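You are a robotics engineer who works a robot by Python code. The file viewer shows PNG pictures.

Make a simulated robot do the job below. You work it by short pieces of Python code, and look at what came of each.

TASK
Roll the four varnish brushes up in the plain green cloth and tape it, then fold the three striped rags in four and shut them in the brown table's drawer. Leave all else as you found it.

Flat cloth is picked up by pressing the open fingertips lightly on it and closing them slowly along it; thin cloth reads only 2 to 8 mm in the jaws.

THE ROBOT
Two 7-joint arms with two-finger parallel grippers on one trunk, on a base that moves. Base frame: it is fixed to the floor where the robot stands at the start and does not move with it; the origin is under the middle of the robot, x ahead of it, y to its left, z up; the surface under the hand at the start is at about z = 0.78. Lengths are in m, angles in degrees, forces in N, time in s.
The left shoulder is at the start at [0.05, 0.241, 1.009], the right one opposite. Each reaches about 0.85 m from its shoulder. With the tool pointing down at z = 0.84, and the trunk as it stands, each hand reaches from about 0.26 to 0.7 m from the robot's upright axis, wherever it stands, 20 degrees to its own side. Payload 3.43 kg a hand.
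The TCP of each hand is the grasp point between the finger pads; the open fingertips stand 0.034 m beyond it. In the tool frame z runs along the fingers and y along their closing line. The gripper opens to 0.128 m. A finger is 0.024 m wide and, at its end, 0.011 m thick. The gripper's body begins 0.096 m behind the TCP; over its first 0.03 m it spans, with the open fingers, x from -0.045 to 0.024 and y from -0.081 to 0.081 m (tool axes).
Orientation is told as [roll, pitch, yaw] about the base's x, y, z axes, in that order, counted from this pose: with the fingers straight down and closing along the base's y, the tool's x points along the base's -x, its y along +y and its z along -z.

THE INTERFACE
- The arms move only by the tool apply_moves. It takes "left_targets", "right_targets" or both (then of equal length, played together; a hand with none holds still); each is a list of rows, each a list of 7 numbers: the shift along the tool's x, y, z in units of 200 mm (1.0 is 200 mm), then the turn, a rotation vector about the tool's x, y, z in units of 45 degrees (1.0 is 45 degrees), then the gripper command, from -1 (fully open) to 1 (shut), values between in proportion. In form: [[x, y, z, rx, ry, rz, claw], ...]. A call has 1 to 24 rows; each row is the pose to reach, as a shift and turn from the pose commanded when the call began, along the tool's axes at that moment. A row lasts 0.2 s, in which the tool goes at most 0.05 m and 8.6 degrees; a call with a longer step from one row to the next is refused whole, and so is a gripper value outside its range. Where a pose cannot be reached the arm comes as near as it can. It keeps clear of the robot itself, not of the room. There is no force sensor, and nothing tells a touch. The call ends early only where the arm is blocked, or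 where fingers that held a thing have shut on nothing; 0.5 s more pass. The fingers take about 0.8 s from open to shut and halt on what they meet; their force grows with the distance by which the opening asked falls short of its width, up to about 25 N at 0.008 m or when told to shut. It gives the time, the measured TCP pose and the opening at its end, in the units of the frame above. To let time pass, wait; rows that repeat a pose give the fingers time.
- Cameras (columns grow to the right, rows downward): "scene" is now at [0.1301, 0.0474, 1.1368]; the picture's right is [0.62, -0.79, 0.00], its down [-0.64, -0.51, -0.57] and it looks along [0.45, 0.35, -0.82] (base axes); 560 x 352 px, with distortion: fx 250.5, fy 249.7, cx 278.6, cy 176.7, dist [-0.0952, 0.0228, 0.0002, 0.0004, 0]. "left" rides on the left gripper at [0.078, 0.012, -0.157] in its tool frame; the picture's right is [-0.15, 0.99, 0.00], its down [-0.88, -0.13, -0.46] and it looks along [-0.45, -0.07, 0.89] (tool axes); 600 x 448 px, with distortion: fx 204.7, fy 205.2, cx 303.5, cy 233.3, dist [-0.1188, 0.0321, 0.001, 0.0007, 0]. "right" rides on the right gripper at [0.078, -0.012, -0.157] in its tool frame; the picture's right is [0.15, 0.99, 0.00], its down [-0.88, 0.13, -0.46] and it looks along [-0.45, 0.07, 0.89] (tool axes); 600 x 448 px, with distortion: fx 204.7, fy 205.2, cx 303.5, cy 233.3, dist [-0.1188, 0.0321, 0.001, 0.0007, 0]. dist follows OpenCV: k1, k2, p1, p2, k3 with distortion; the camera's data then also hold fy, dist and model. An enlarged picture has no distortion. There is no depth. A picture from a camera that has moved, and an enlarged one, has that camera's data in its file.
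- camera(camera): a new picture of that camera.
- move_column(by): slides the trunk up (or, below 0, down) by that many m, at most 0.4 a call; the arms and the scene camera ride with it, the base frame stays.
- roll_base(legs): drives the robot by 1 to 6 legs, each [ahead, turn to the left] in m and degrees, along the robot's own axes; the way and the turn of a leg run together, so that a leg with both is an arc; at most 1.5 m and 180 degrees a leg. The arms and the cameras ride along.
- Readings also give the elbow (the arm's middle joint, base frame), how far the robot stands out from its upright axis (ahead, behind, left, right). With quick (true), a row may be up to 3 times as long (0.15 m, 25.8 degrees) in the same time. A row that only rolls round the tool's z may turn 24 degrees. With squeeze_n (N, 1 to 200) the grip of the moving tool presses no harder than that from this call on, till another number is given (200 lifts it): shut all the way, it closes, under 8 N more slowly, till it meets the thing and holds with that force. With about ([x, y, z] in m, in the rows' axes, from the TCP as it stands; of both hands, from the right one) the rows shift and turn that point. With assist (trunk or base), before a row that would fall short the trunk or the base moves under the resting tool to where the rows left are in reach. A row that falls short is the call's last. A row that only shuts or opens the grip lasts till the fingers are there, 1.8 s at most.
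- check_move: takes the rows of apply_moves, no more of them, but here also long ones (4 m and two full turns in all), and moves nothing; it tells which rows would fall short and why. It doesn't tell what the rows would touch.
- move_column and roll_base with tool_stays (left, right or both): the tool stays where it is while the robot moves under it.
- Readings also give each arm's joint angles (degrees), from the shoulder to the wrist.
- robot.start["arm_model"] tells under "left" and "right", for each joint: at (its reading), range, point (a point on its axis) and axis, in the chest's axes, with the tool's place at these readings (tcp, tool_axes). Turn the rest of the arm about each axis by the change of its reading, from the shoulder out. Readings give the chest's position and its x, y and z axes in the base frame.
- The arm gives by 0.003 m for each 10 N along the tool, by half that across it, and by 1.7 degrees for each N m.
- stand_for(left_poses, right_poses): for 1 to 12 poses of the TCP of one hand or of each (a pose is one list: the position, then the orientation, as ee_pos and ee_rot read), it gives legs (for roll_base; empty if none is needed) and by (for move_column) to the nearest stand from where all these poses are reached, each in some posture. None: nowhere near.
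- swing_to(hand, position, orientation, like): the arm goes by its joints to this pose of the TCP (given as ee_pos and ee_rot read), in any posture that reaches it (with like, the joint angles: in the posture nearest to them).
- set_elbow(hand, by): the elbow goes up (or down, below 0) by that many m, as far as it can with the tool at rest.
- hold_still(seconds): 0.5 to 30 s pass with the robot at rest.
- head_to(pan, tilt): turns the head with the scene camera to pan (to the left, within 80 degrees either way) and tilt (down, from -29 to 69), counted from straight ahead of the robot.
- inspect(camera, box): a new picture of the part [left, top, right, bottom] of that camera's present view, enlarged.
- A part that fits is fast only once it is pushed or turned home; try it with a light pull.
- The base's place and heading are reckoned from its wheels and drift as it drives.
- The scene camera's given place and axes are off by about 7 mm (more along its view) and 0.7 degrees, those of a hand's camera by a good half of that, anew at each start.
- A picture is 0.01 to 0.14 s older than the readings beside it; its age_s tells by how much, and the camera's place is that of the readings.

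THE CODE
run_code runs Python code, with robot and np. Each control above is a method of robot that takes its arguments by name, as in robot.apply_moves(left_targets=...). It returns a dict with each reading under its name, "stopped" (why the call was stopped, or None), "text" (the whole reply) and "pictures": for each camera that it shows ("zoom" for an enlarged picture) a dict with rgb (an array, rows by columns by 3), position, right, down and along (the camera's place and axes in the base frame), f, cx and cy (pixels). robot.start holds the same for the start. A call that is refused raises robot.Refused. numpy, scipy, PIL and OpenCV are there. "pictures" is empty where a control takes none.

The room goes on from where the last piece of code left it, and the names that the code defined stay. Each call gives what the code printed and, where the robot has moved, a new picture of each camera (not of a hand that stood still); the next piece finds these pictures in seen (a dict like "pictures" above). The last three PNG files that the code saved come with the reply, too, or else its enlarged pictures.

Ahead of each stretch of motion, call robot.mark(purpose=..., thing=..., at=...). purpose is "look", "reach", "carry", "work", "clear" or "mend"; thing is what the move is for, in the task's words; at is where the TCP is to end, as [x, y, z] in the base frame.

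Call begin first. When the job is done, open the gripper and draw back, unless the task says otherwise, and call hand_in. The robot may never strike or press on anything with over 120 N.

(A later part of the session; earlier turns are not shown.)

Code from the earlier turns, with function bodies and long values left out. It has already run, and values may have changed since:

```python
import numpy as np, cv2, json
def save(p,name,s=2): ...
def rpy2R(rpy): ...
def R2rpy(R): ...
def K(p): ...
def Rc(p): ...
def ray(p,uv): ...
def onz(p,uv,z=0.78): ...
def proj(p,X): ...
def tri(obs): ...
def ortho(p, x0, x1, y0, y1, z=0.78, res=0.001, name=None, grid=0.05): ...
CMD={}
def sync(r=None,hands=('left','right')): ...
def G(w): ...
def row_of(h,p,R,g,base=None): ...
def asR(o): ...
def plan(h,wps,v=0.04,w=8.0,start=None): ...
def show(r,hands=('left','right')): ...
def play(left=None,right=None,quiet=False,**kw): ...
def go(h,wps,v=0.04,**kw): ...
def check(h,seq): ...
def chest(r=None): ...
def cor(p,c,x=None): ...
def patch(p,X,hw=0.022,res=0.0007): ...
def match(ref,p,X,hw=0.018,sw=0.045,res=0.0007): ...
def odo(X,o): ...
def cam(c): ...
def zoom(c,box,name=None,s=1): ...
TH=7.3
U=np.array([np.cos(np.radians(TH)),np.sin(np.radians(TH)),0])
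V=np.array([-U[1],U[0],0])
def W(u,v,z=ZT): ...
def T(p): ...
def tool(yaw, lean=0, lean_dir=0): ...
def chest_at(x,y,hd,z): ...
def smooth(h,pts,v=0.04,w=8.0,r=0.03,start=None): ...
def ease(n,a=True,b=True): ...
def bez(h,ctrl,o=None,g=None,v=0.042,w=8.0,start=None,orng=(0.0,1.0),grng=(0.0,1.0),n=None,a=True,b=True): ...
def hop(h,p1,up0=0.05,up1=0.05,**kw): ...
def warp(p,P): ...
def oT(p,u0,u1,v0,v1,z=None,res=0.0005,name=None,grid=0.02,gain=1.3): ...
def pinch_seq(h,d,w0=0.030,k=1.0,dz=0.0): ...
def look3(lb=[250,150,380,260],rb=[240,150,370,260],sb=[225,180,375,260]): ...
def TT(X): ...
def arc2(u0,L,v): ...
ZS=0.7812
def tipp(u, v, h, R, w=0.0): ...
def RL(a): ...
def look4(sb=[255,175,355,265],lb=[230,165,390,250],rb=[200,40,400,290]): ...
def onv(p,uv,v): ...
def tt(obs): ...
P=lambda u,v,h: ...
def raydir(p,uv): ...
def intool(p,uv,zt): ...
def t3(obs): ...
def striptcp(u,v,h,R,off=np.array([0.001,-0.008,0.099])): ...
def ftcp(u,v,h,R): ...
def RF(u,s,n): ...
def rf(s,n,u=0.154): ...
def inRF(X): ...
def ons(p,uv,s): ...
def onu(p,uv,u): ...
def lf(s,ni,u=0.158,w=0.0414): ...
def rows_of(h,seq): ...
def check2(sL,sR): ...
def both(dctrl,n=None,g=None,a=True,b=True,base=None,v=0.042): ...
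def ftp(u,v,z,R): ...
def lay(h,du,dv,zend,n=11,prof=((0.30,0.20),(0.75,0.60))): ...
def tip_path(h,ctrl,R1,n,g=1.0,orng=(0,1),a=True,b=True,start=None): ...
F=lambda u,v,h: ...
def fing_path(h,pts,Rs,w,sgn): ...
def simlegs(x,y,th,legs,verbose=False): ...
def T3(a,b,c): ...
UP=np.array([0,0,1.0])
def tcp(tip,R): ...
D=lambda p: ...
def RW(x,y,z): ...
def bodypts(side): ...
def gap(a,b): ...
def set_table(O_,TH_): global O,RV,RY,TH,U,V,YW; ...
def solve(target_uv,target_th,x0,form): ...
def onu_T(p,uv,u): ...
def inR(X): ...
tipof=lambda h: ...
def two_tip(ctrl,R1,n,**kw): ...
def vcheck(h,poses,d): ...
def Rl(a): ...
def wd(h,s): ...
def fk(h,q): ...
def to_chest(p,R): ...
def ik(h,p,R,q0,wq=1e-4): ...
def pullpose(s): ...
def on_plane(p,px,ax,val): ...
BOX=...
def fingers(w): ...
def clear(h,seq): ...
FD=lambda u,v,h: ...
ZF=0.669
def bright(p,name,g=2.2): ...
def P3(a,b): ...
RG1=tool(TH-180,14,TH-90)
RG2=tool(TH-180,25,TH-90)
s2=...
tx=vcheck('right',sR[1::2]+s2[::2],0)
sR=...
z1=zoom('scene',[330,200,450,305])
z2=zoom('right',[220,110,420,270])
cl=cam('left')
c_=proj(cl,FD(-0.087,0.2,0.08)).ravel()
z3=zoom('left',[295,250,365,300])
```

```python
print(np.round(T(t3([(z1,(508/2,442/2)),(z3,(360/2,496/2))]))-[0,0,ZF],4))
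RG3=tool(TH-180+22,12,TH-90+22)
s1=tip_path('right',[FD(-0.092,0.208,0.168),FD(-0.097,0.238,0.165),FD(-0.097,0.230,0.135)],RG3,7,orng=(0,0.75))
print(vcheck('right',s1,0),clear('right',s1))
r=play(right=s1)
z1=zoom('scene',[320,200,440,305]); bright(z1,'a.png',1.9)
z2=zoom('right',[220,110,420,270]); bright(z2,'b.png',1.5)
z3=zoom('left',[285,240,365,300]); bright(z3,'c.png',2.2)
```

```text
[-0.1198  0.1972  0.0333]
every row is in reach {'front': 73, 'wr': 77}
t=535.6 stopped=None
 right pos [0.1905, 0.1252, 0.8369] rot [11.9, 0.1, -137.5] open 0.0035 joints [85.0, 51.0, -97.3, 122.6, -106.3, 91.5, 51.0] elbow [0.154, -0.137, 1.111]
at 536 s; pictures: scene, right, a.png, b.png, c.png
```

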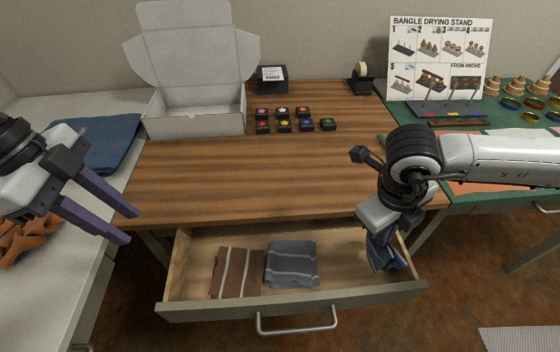

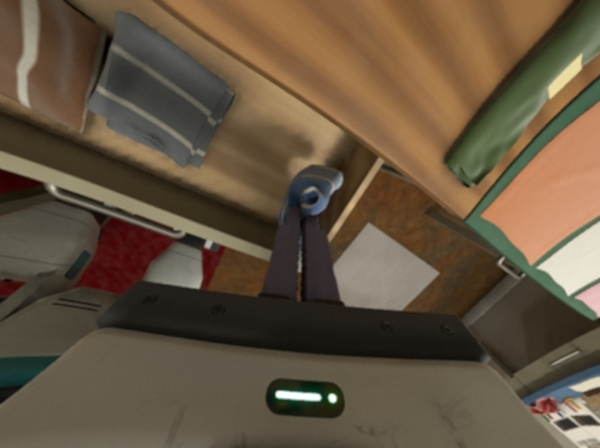

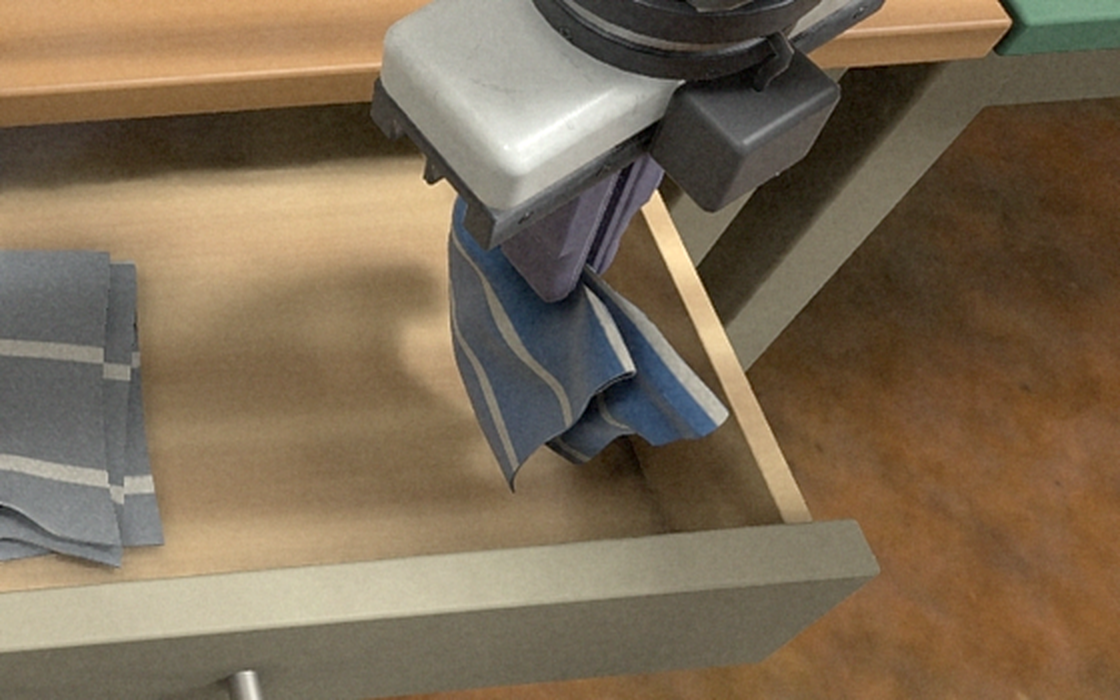

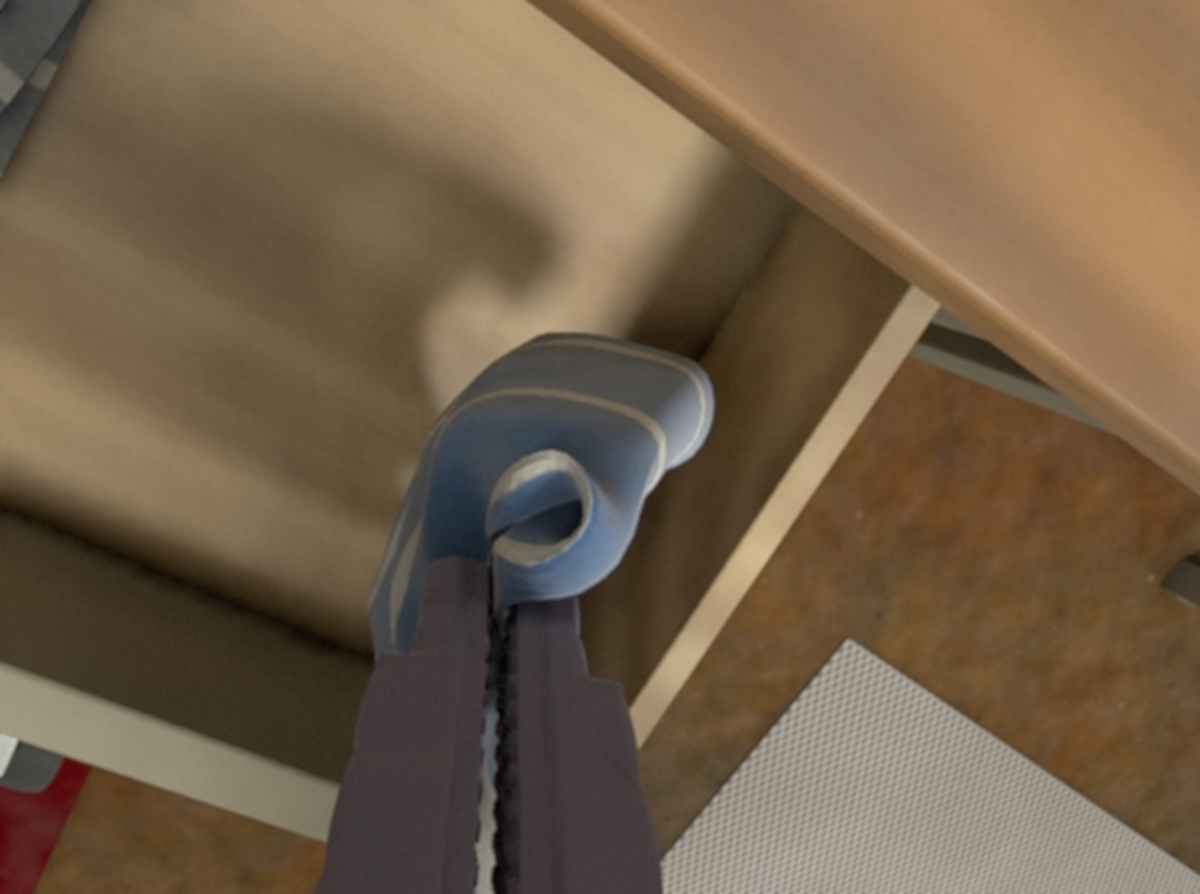

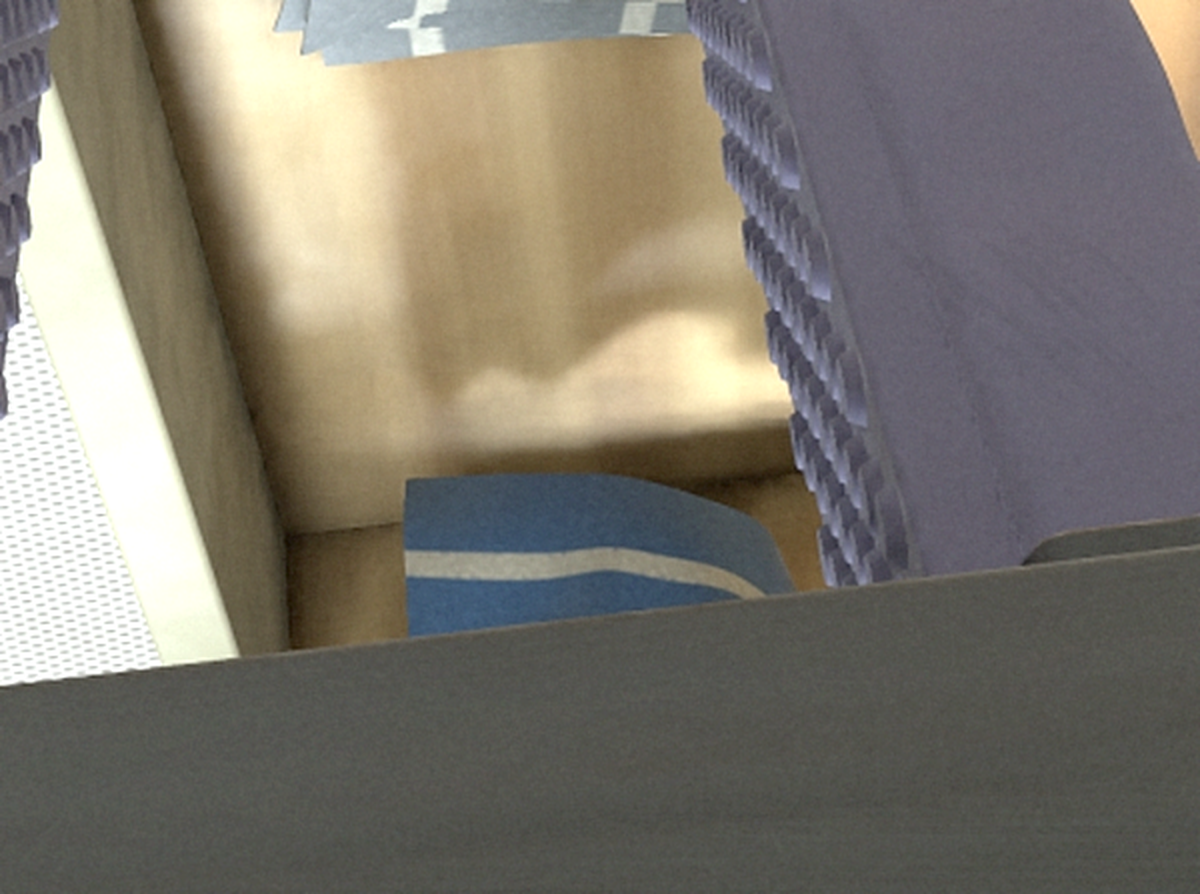

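```python
print(np.round(T(t3([(z1,(514/2,490/2)),(z3,(406/2,480/2))]))-[0,0,ZF],4))
RG4=tool(TH-180+6,25,TH-90+6)
s2=tip_path('right',[FD(-0.097,0.218,0.105),FD(-0.092,0.262,0.098),FD(-0.080,0.300,0.062),FD(-0.076,0.314,0.014)],RG4,13)
print(vcheck('right',s2,0),clear('right',s2))
robot.mark(purpose='carry',thing='blue striped rag',at=[float(x) for x in s2[-1][0]])
r=play(right=s2)
z1=zoom('scene',[300,205,420,300]); bright(z1,'a.png',1.9)
z2=zoom('right',[220,120,420,290]); bright(z2,'b.png',1.6)
z3=zoom('left',[280,215,360,285]); bright(z3,'c.png',2.2)
```

```text
[-0.131   0.2215  0.0231]
every row is in reach {'slab': 50, 'front': 33, 'wr': 68, 'floor': 9}
t=539.2 stopped=None
 right pos [0.179, 0.2186, 0.7134] rot [24.7, -0.1, -153.3] open 0.0035 joints [70.9, 18.9, -104.2, 93.4, -116.8, 95.5, 74.8] elbow [0.169, 0.026, 1.029]
at 539 s; pictures: scene, right, a.png, b.png, c.png
```

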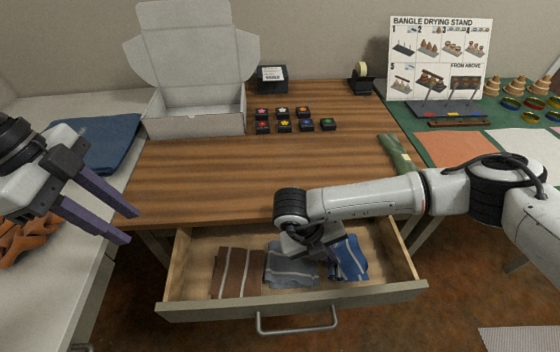

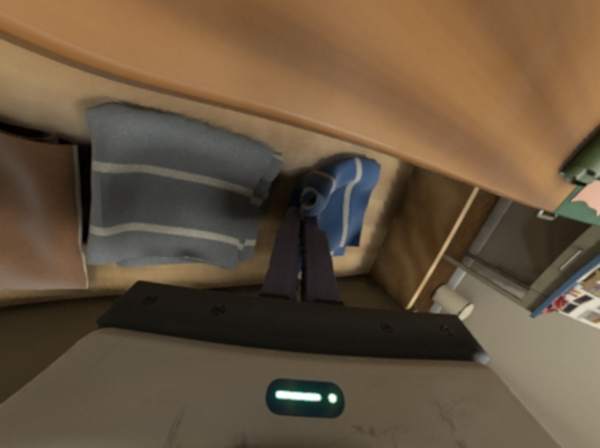

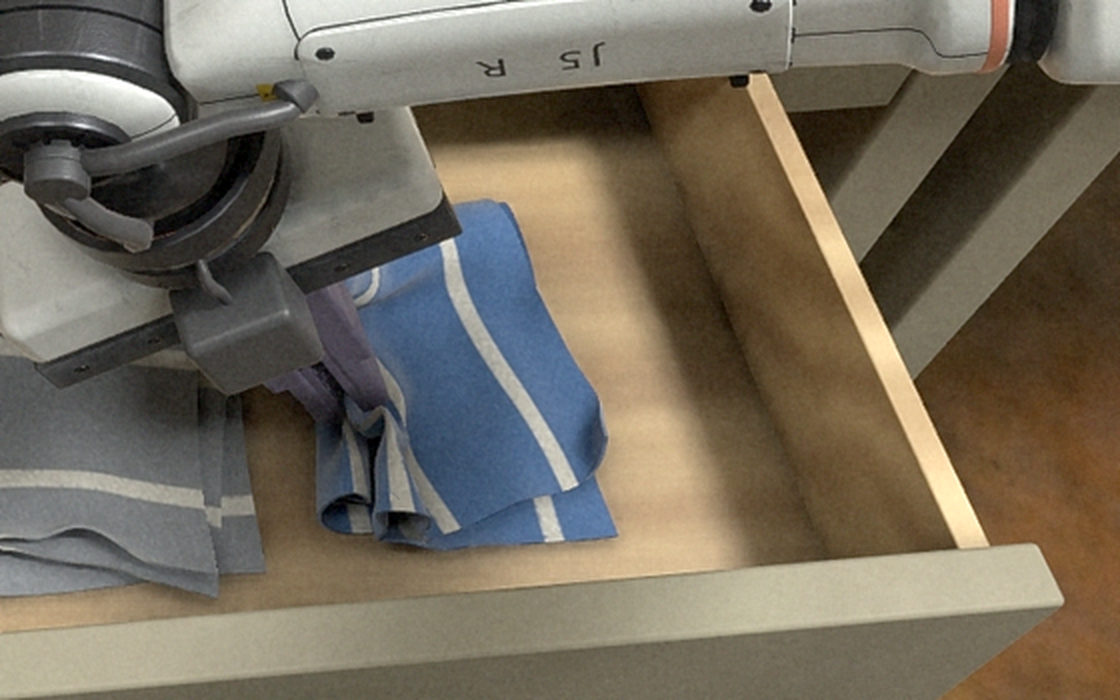

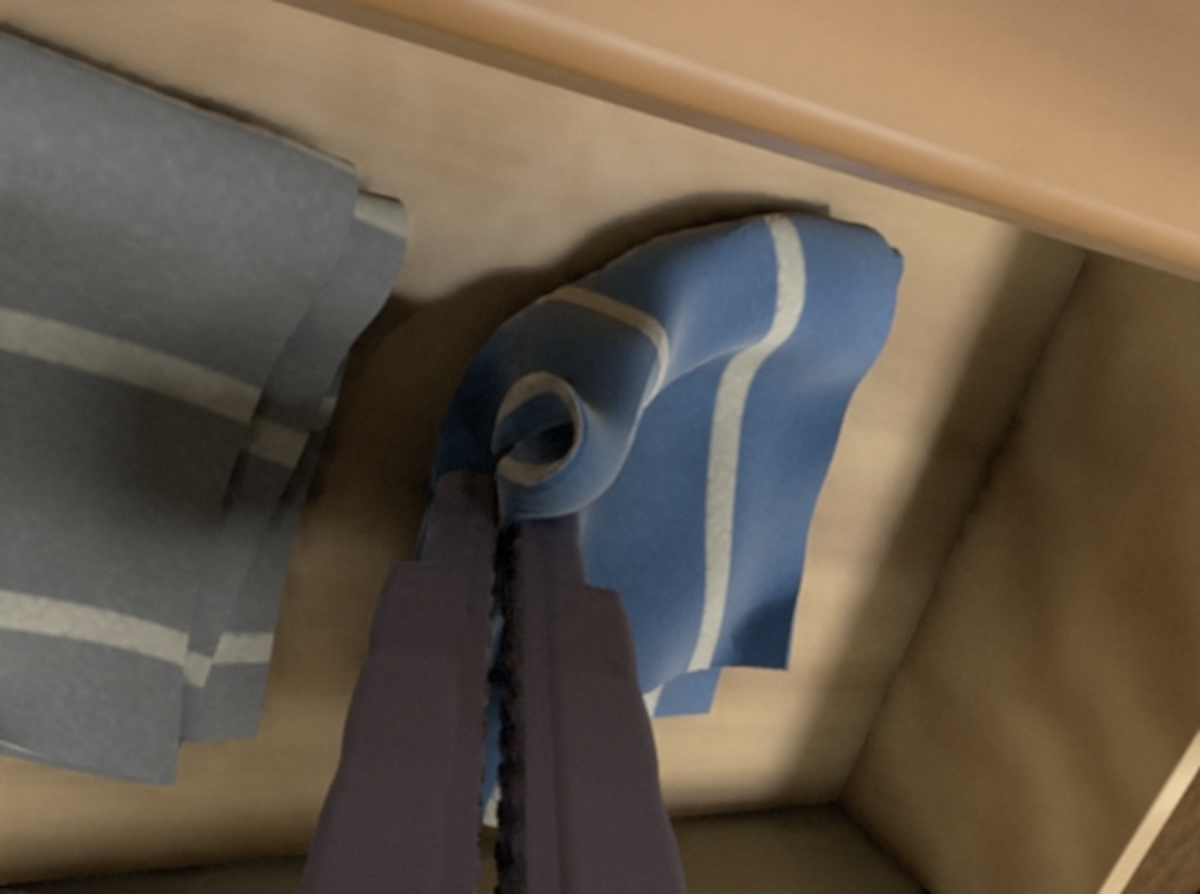

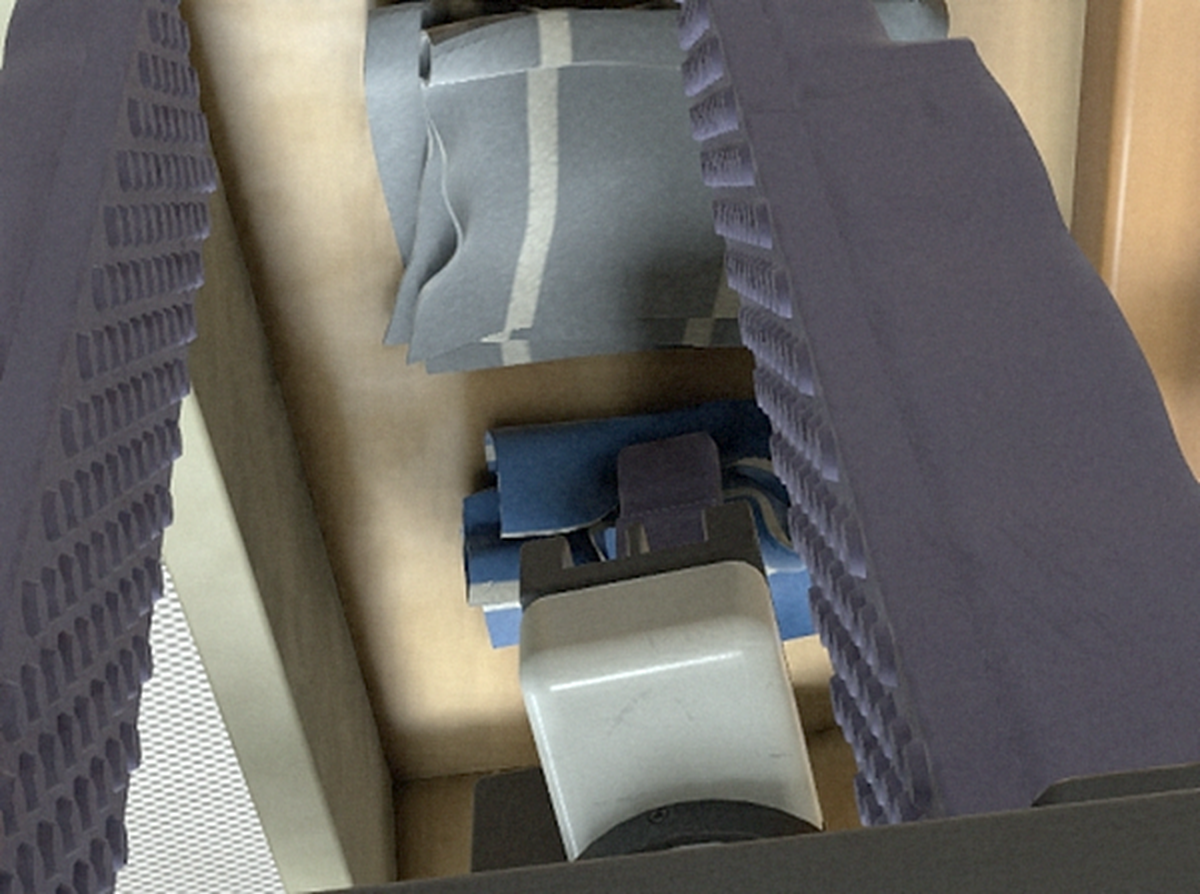

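```python
p_,R_,_=CMD['right']
seq=[(p_-0.008*V,R_,1.0),(p_-0.016*V,R_,1.0)]
low0=p_-0.016*V+R_@np.array([0,-0.0015,0.034])
for w_,dv_ in ((0.012,0.006),(0.022,0.015),(0.032,0.024),(0.038,0.030),(0.038,0.032)):
    X_=low0+dv_*V-0.001*UP
    seq.append((X_-R_@np.array([0,-w_/2,0.034]),R_,G(w_)))
print(clear('right',seq))
robot.mark(purpose='clear',thing='blue striped rag',at=[float(x) for x in seq[-1][0]])
r=play(right=seq)
z1=zoom('scene',[300,215,400,295]); bright(z1,'a.png',1.9)
z2=zoom('right',[220,120,420,290]); bright(z2,'b.png',1.6)
```

```text
{'slab': 50, 'front': 33, 'floor': 7}
t=540.8 stopped=None
 right pos [0.1806, 0.219, 0.7198] rot [24.9, -0.1, -153.6] open 0.0384 joints [72.0, 18.7, -104.6, 93.5, -115.7, 95.5, 75.1] elbow [0.171, 0.027, 1.035]
at 541 s; pictures: scene, right, a.png, b.png
```

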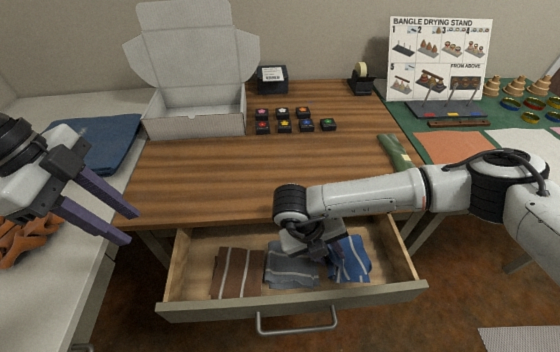

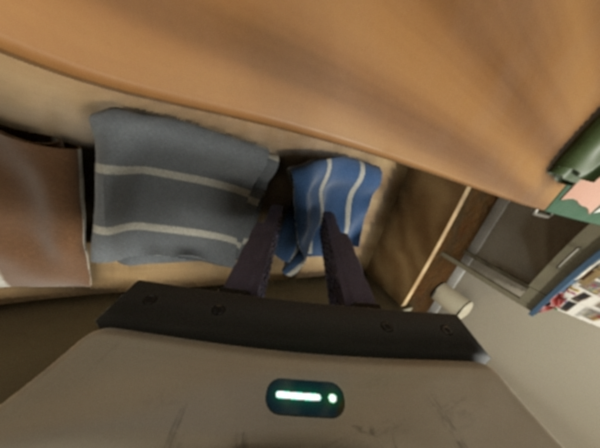

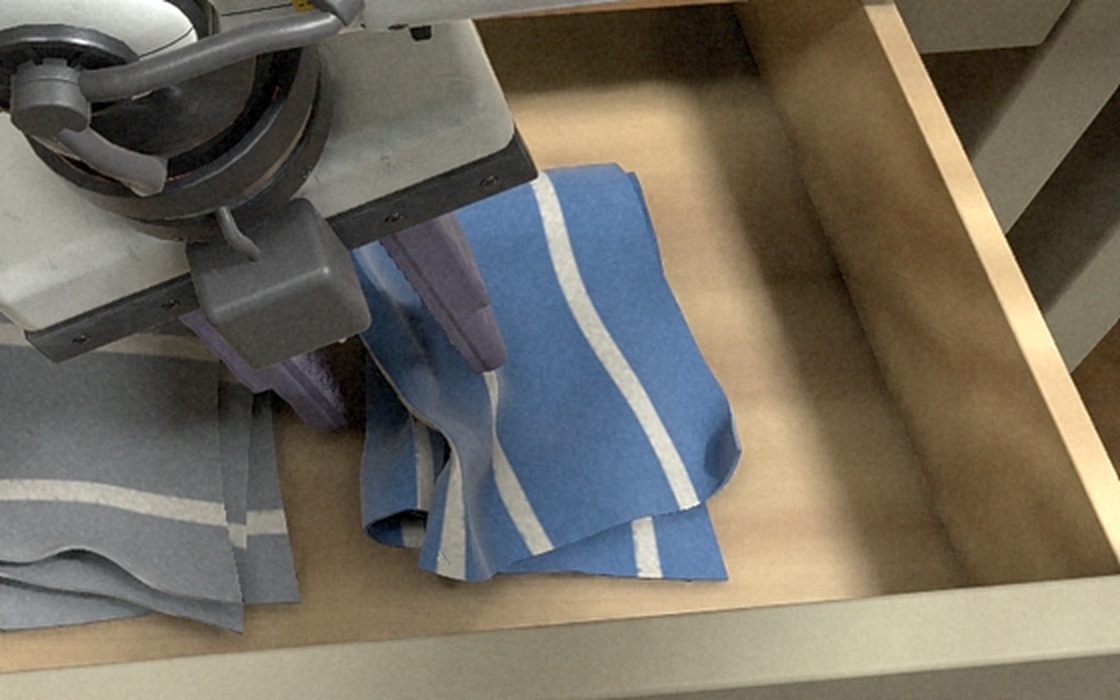

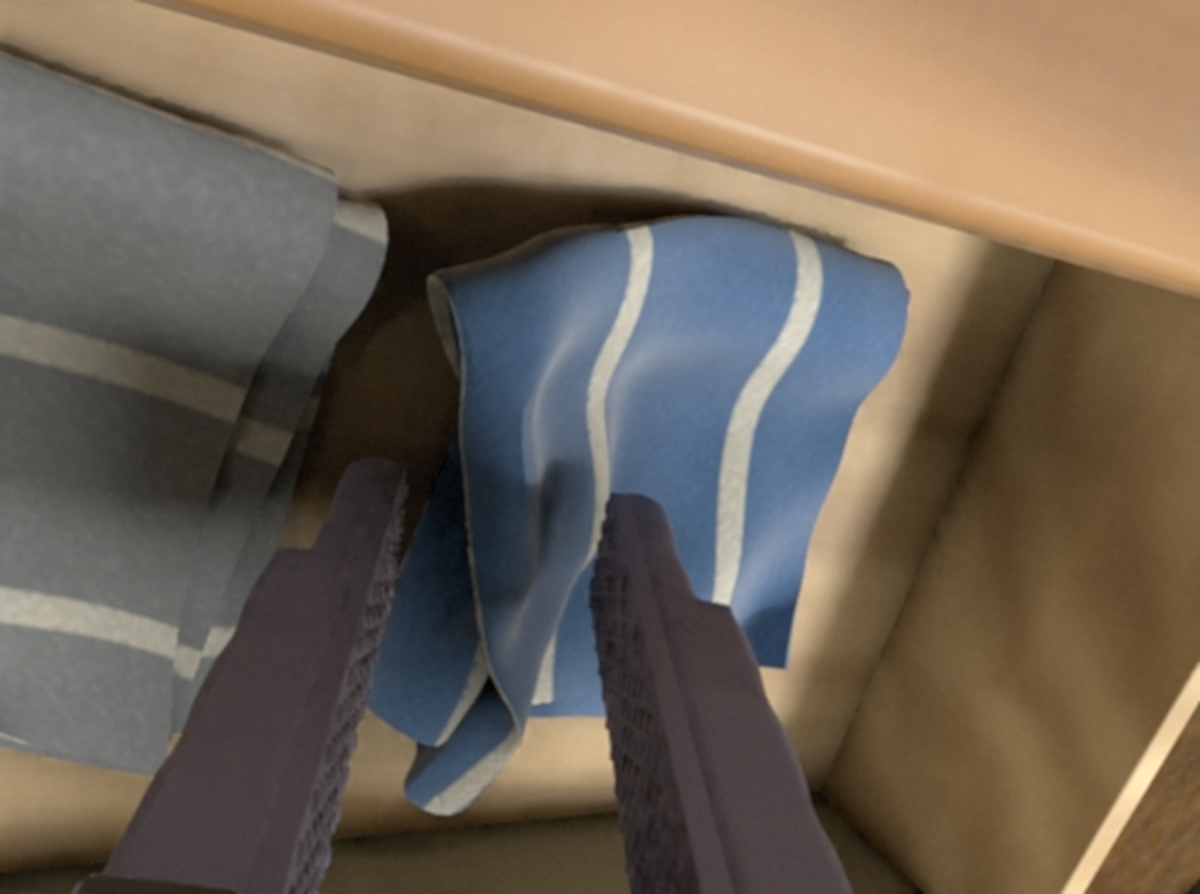

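```python
print('top near corner',P3((440,572),(445,812))-[0,0,ZF-ZS])
print('bottom near stripe end',P3((422,510),(438,743))-[0,0,ZF-ZS])
print('bottom near outer',P3((365,525),(370,708))-[0,0,ZF-ZS])
print('L4 mid stripe end',P3((540,550),(543,703))-[0,0,ZF-ZS])
print('top edge kink',P3((450,440),(520,715))-[0,0,ZF-ZS])
oT(z1,-0.17,0.02,0.17,0.38,z=ZF+0.008,name='a.png',res=0.00025,gain=1.9)
oT(z2,-0.17,0.02,0.17,0.38,z=ZF+0.008,name='b.png',res=0.00025,gain=1.5)
z3=zoom('left',[290,225,350,285]); bright(z3,'c.png',2.4)
```

```text
top near corner [-0.1386  0.3164  0.0277]
bottom near stripe end [-0.1215  0.3188  0.0254]
bottom near outer [-0.1197  0.3319  0.0139]
L4 mid stripe end [-0.1271  0.281   0.0033]
top edge kink [-0.107   0.3088  0.0371]
at 541 s; pictures: a.png, b.png, c.png
```

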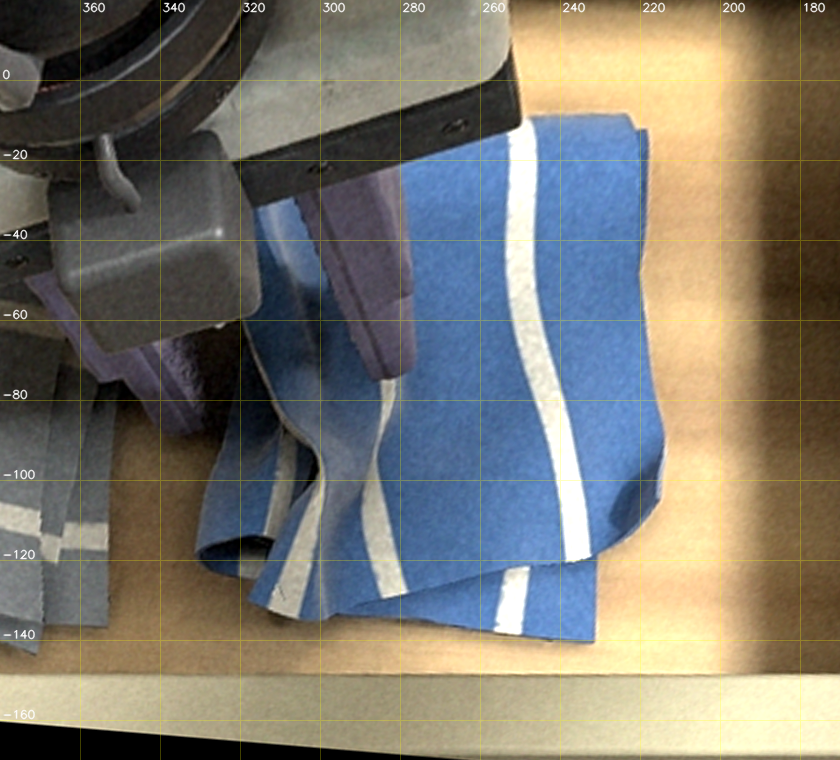

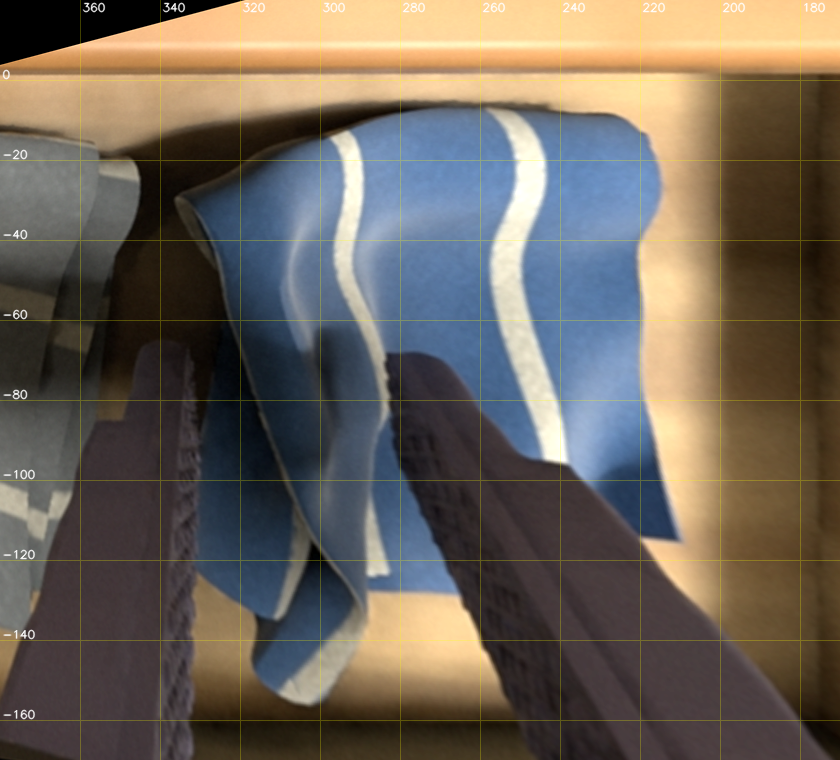

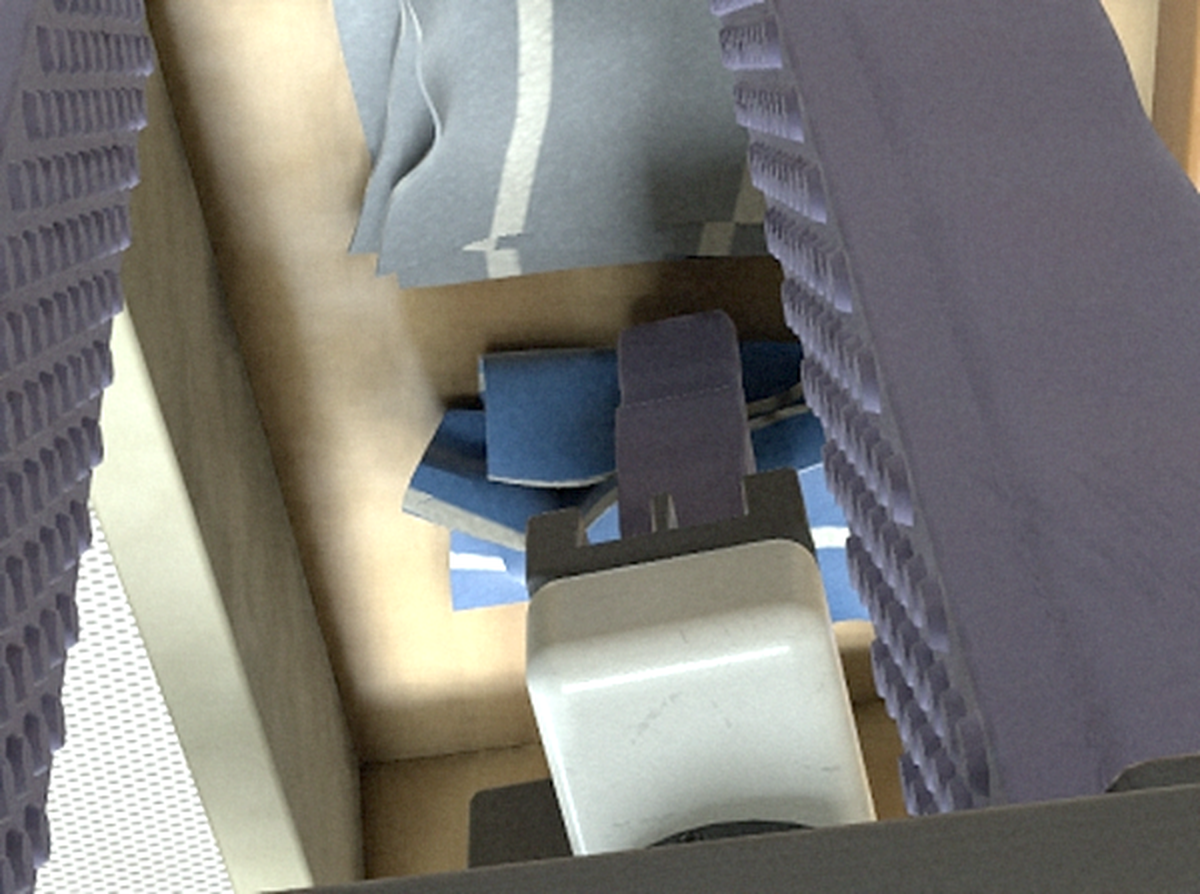

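```python
import inspect as _i
print(CMD)
p=robot.camera(camera='scene'); p2=robot.camera(camera='right')
from PIL import Image
Image.fromarray(p['pictures']['scene']['rgb']).resize((1120,704),Image.LANCZOS).save('s.png')
Image.fromarray(p2['pictures']['right']['rgb']).resize((1200,896),Image.LANCZOS).save('r.png')
print(p['text'])
```

```text
{'left': [array([0.0246, 0.5686, 0.95  ]), array([[-0.3269,  0.9375,  0.119 ],
       [ 0.881 ,  0.3479, -0.3207],
       [-0.342 , -0.    , -0.9397]]), 0.375], 'right': [array([0.18  , 0.2194, 0.7202]), array([[ 0.896 ,  0.4024,  0.1876],
       [ 0.444 , -0.8121, -0.3787],
       [-0.    ,  0.4226, -0.9063]]), 0.40625]}
taken
at 541 s; pictures: s.png, r.png
```

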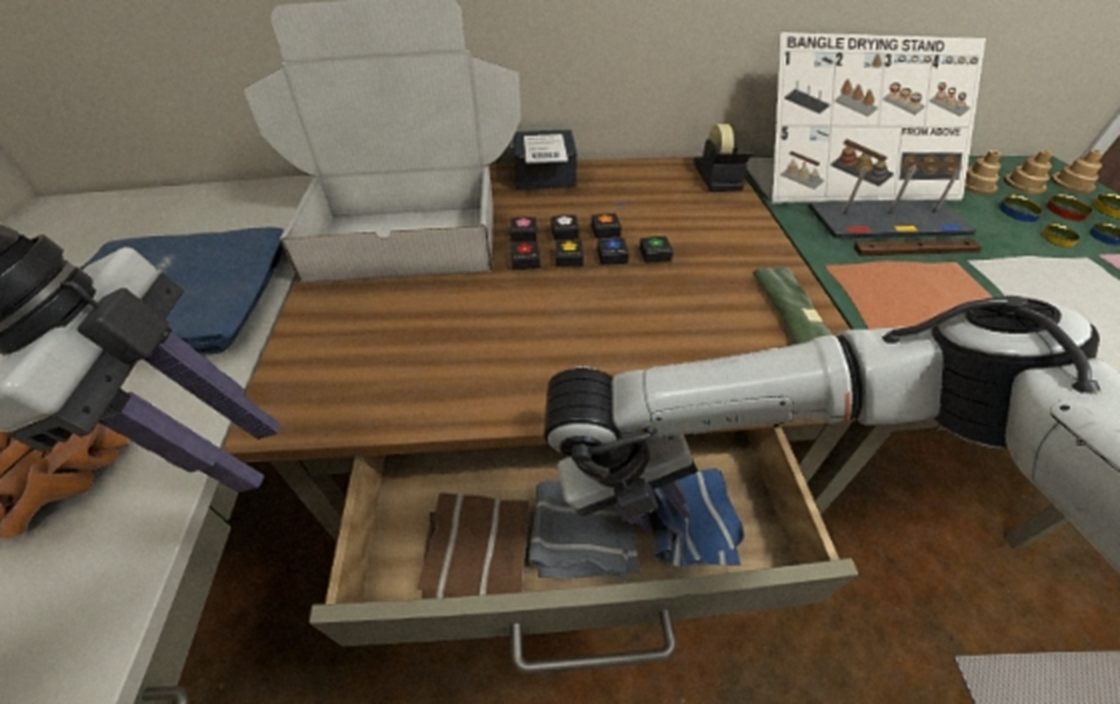

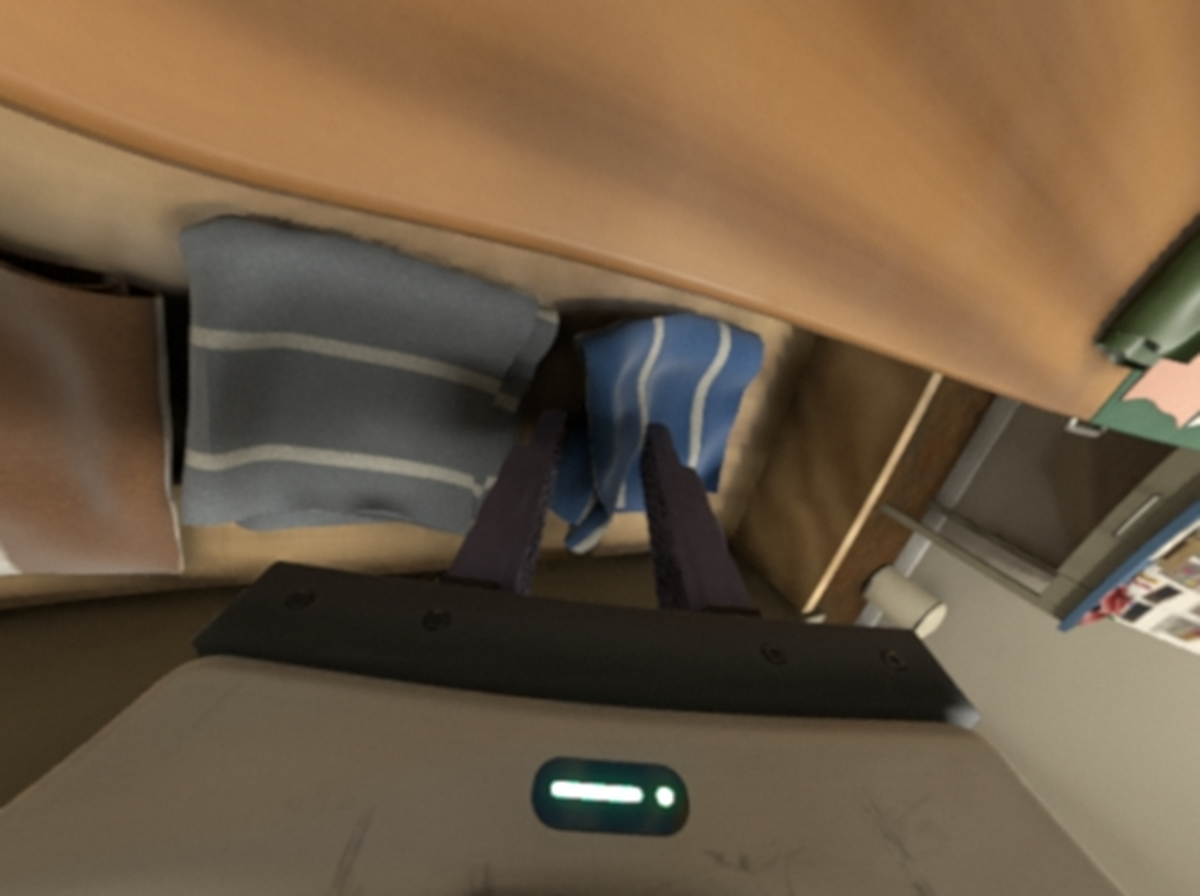

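```python
z1=zoom('scene',[305,220,385,295],None); bright(z1,'a.png',1.8)
z2=zoom('right',[240,135,400,295],None); bright(z2,'b.png',1.8)
z3=zoom('left',[200,100,500,350],None); bright(z3,'c.png',1.6)
print(z1['rgb'].shape,z2['rgb'].shape)
print(BOX)
p,R,g=CMD['right']; print(T(p), R.T@U, R.T@V, T(p+R@np.array([0,0.019,0.034])),T(p+R@np.array([0,-0.019,0.034])))
```

```text
(350, 560, 3) (447, 600, 3)
{'slab': (0, 0.6, 0, 0.84, 0.759, 0.781), 'front': (-0.189, -0.169, 0.137, 0.705, 0.652, 0.755), 'wl': (-0.171, 0.05, 0.68, 0.692, 0.652, 0.749), 'wr': (-0.171, 0.05, 0.15, 0.161, 0.652, 0.749), 'floor': (-0.171, 0.1, 0.16, 0.68, 0.64, 0.669), 'white': (-0.75, 0.6, 0.842, 1.5, 0.74, 0.79)}
[-0.0758  0.3285  0.7202] [0.9945 0.0947 0.0442] [ 0.1045 -0.9013 -0.4203] [-0.0725  0.2971  0.6974] [-0.0761  0.3314  0.6814]
at 541 s; pictures: a.png, b.png, c.png
```

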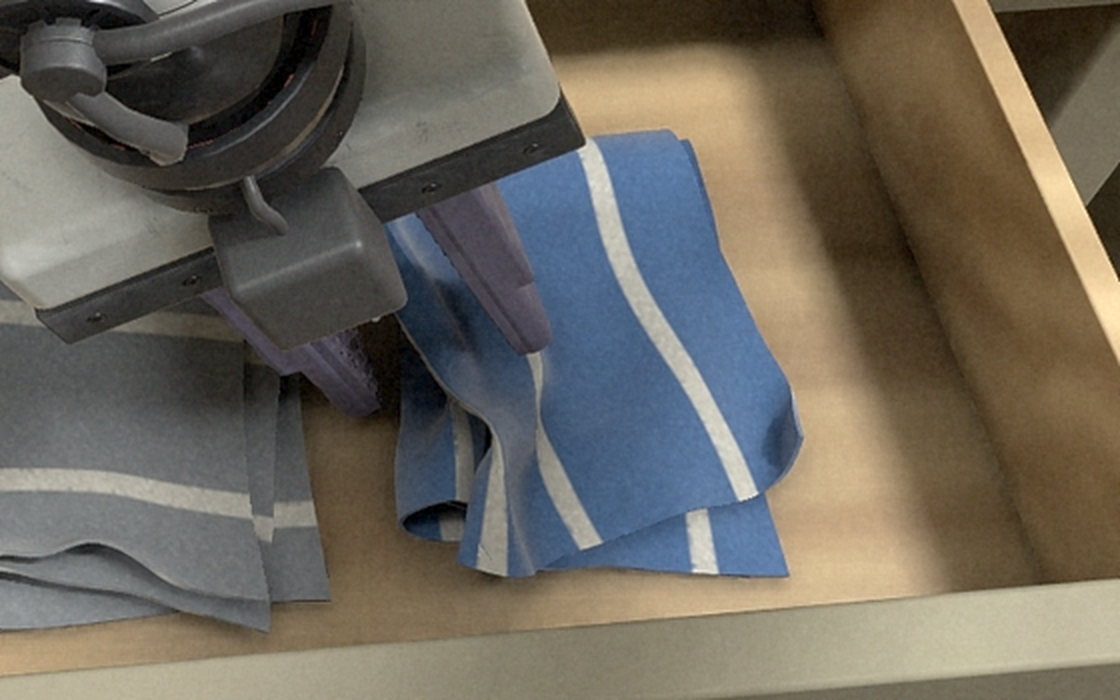

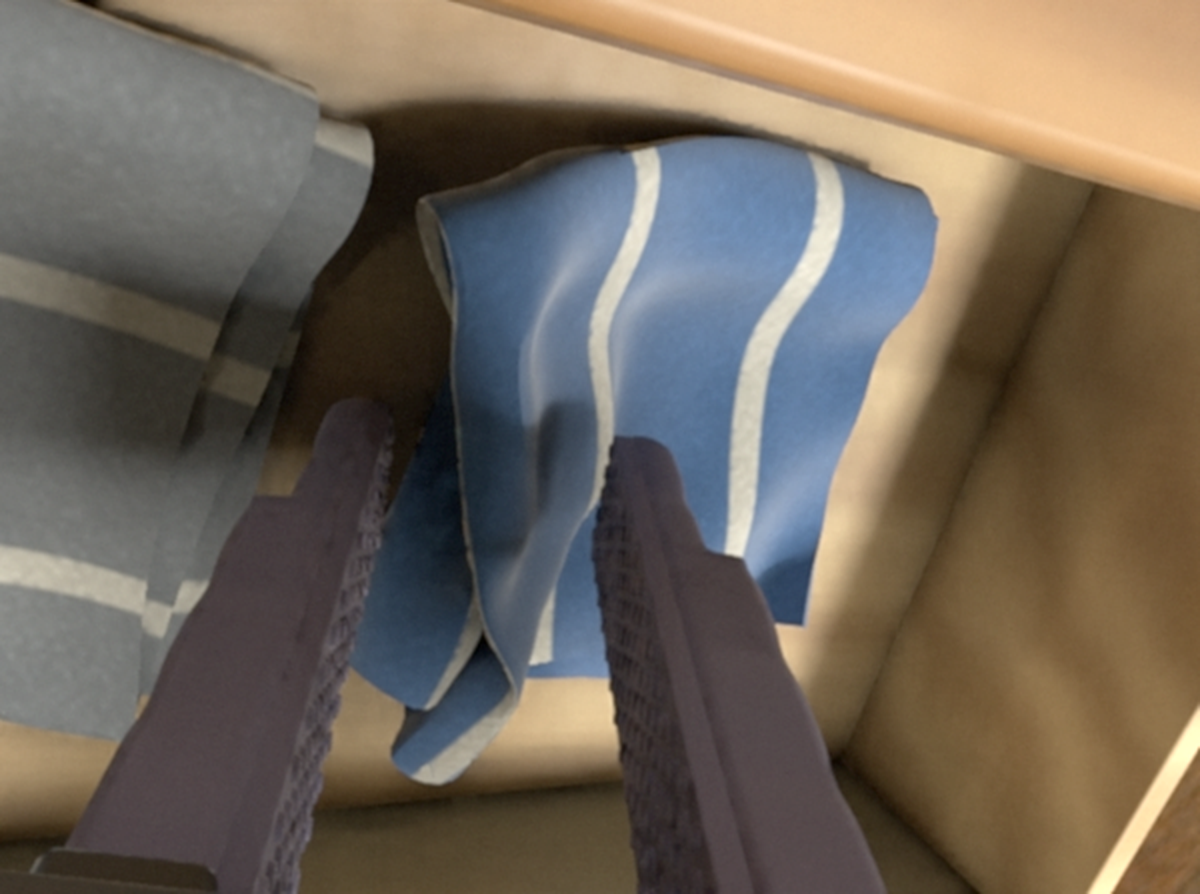

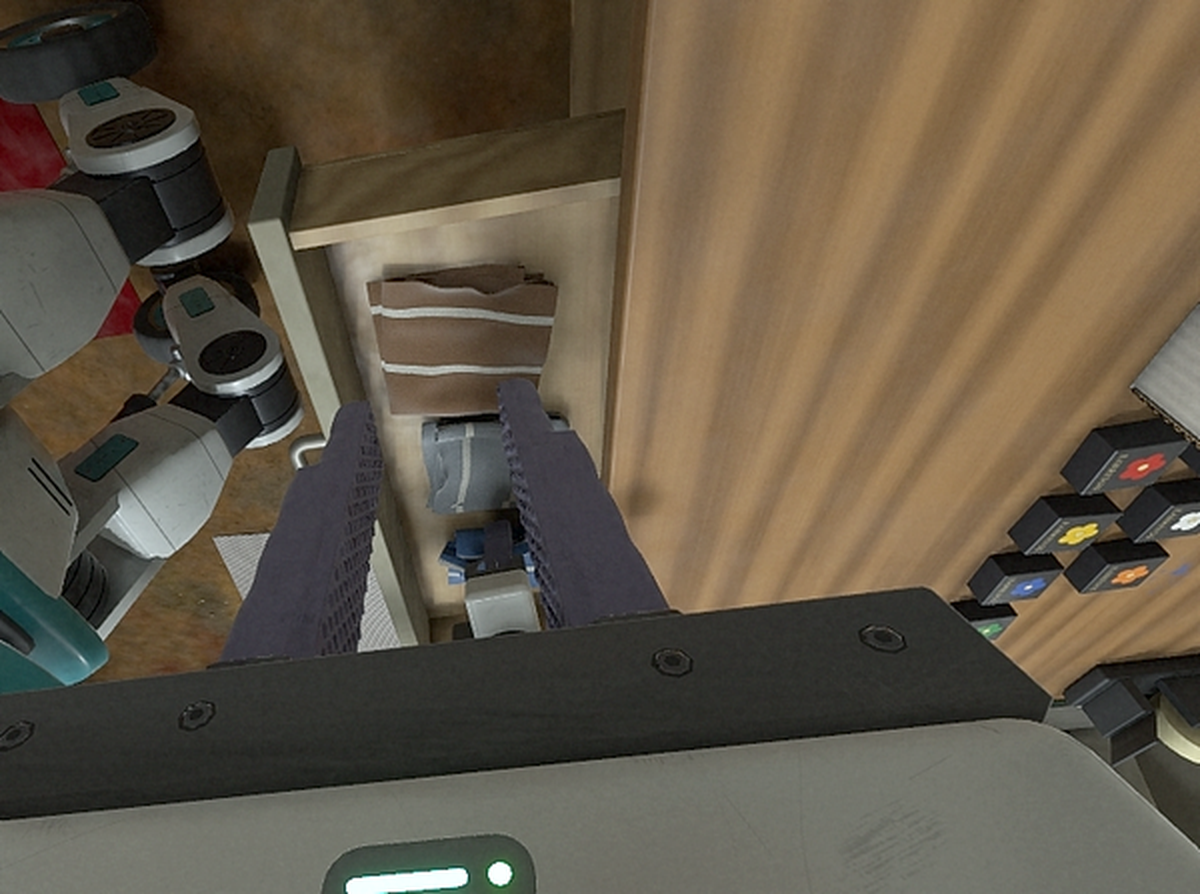

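```python
def RS(l):  # l>0: fingers point to -V
    return tool(TH-174,l,TH-84)
st=[(-0.074,0.293,0.030,18,0.044),(-0.079,0.287,0.029,10,0.052),(-0.087,0.282,0.025,2,0.060),(-0.096,0.279,0.019,-6,0.064),(-0.103,0.282,0.013,-12,0.064),(-0.106,0.292,0.0105,-13,0.064),(-0.107,0.304,0.010,-13,0.064),(-0.107,0.316,0.010,-13,0.064),(-0.107,0.328,0.010,-13,0.064),(-0.107,0.339,0.011,-13,0.064),(-0.107,0.347,0.013,-13,0.064)]
seq=[]
for u,v,h,l,w in st:
    seq+=fing_path('right',[FD(u,v,h)],[RS(l)],w,+1)
    p,R,g=seq[-1]; print(np.round(T(p+R@np.array([0,-w/2,0.034]))-[0,0,ZF],3), np.round(T(p+R@np.array([0,w/2+0.011,0.034]))-[0,0,ZF],3))
print(vcheck('right',seq,0)); print(clear('right',seq))
```

```text
[-0.078  0.335  0.016] [-0.073  0.283  0.033]
[-0.084  0.338  0.02 ] [-0.078  0.276  0.031]
[-0.093  0.342  0.023] [-0.086  0.271  0.025]
[-0.103  0.342  0.026] [-0.095  0.268  0.018]
[-0.11   0.344  0.026] [-0.102  0.271  0.011]
[-0.113  0.354  0.025] [-0.105  0.281  0.008]
[-0.114  0.366  0.024] [-0.106  0.293  0.008]
[-0.114  0.378  0.024] [-0.106  0.305  0.008]
[-0.114  0.39   0.024] [-0.106  0.317  0.008]
[-0.114  0.401  0.025] [-0.106  0.328  0.009]
[-0.114  0.409  0.027] [-0.106  0.336  0.011]
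every row is in reach
{'slab': 61, 'front': 42, 'wr': 61, 'floor': 7}
at 541 s; pictures: scene
```

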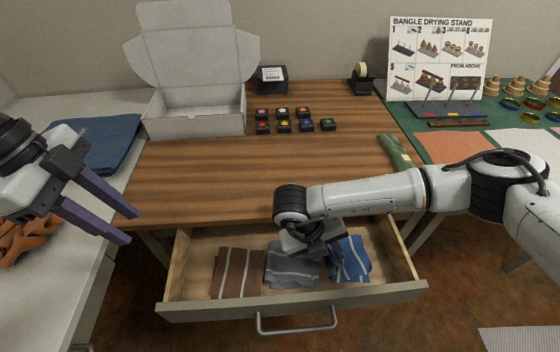

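```python
seq=[]
for u,v,h,l,w in st[:9]:
    seq+=fing_path('right',[FD(u,v,max(h,0.0115))],[RS(l)],w,+1)
robot.mark(purpose='work',thing='blue striped rag',at=[float(x) for x in seq[-1][0]])
r=play(right=seq)
z1=zoom('scene',[290,215,390,300],None); bright(z1,'a.png',1.8)
z2=zoom('right',[240,135,420,295],None); bright(z2,'b.png',1.8)
```

```text
t=543.0 stopped=None
 right pos [0.1404, 0.2294, 0.7206] rot [-12.7, 0.1, -153.5] open 0.0642 joints [64.1, 43.5, -93.6, 109.8, -109.5, 65.5, 62.0] elbow [0.148, -0.107, 1.028]
at 543 s; pictures: scene, right, a.png, b.png
```

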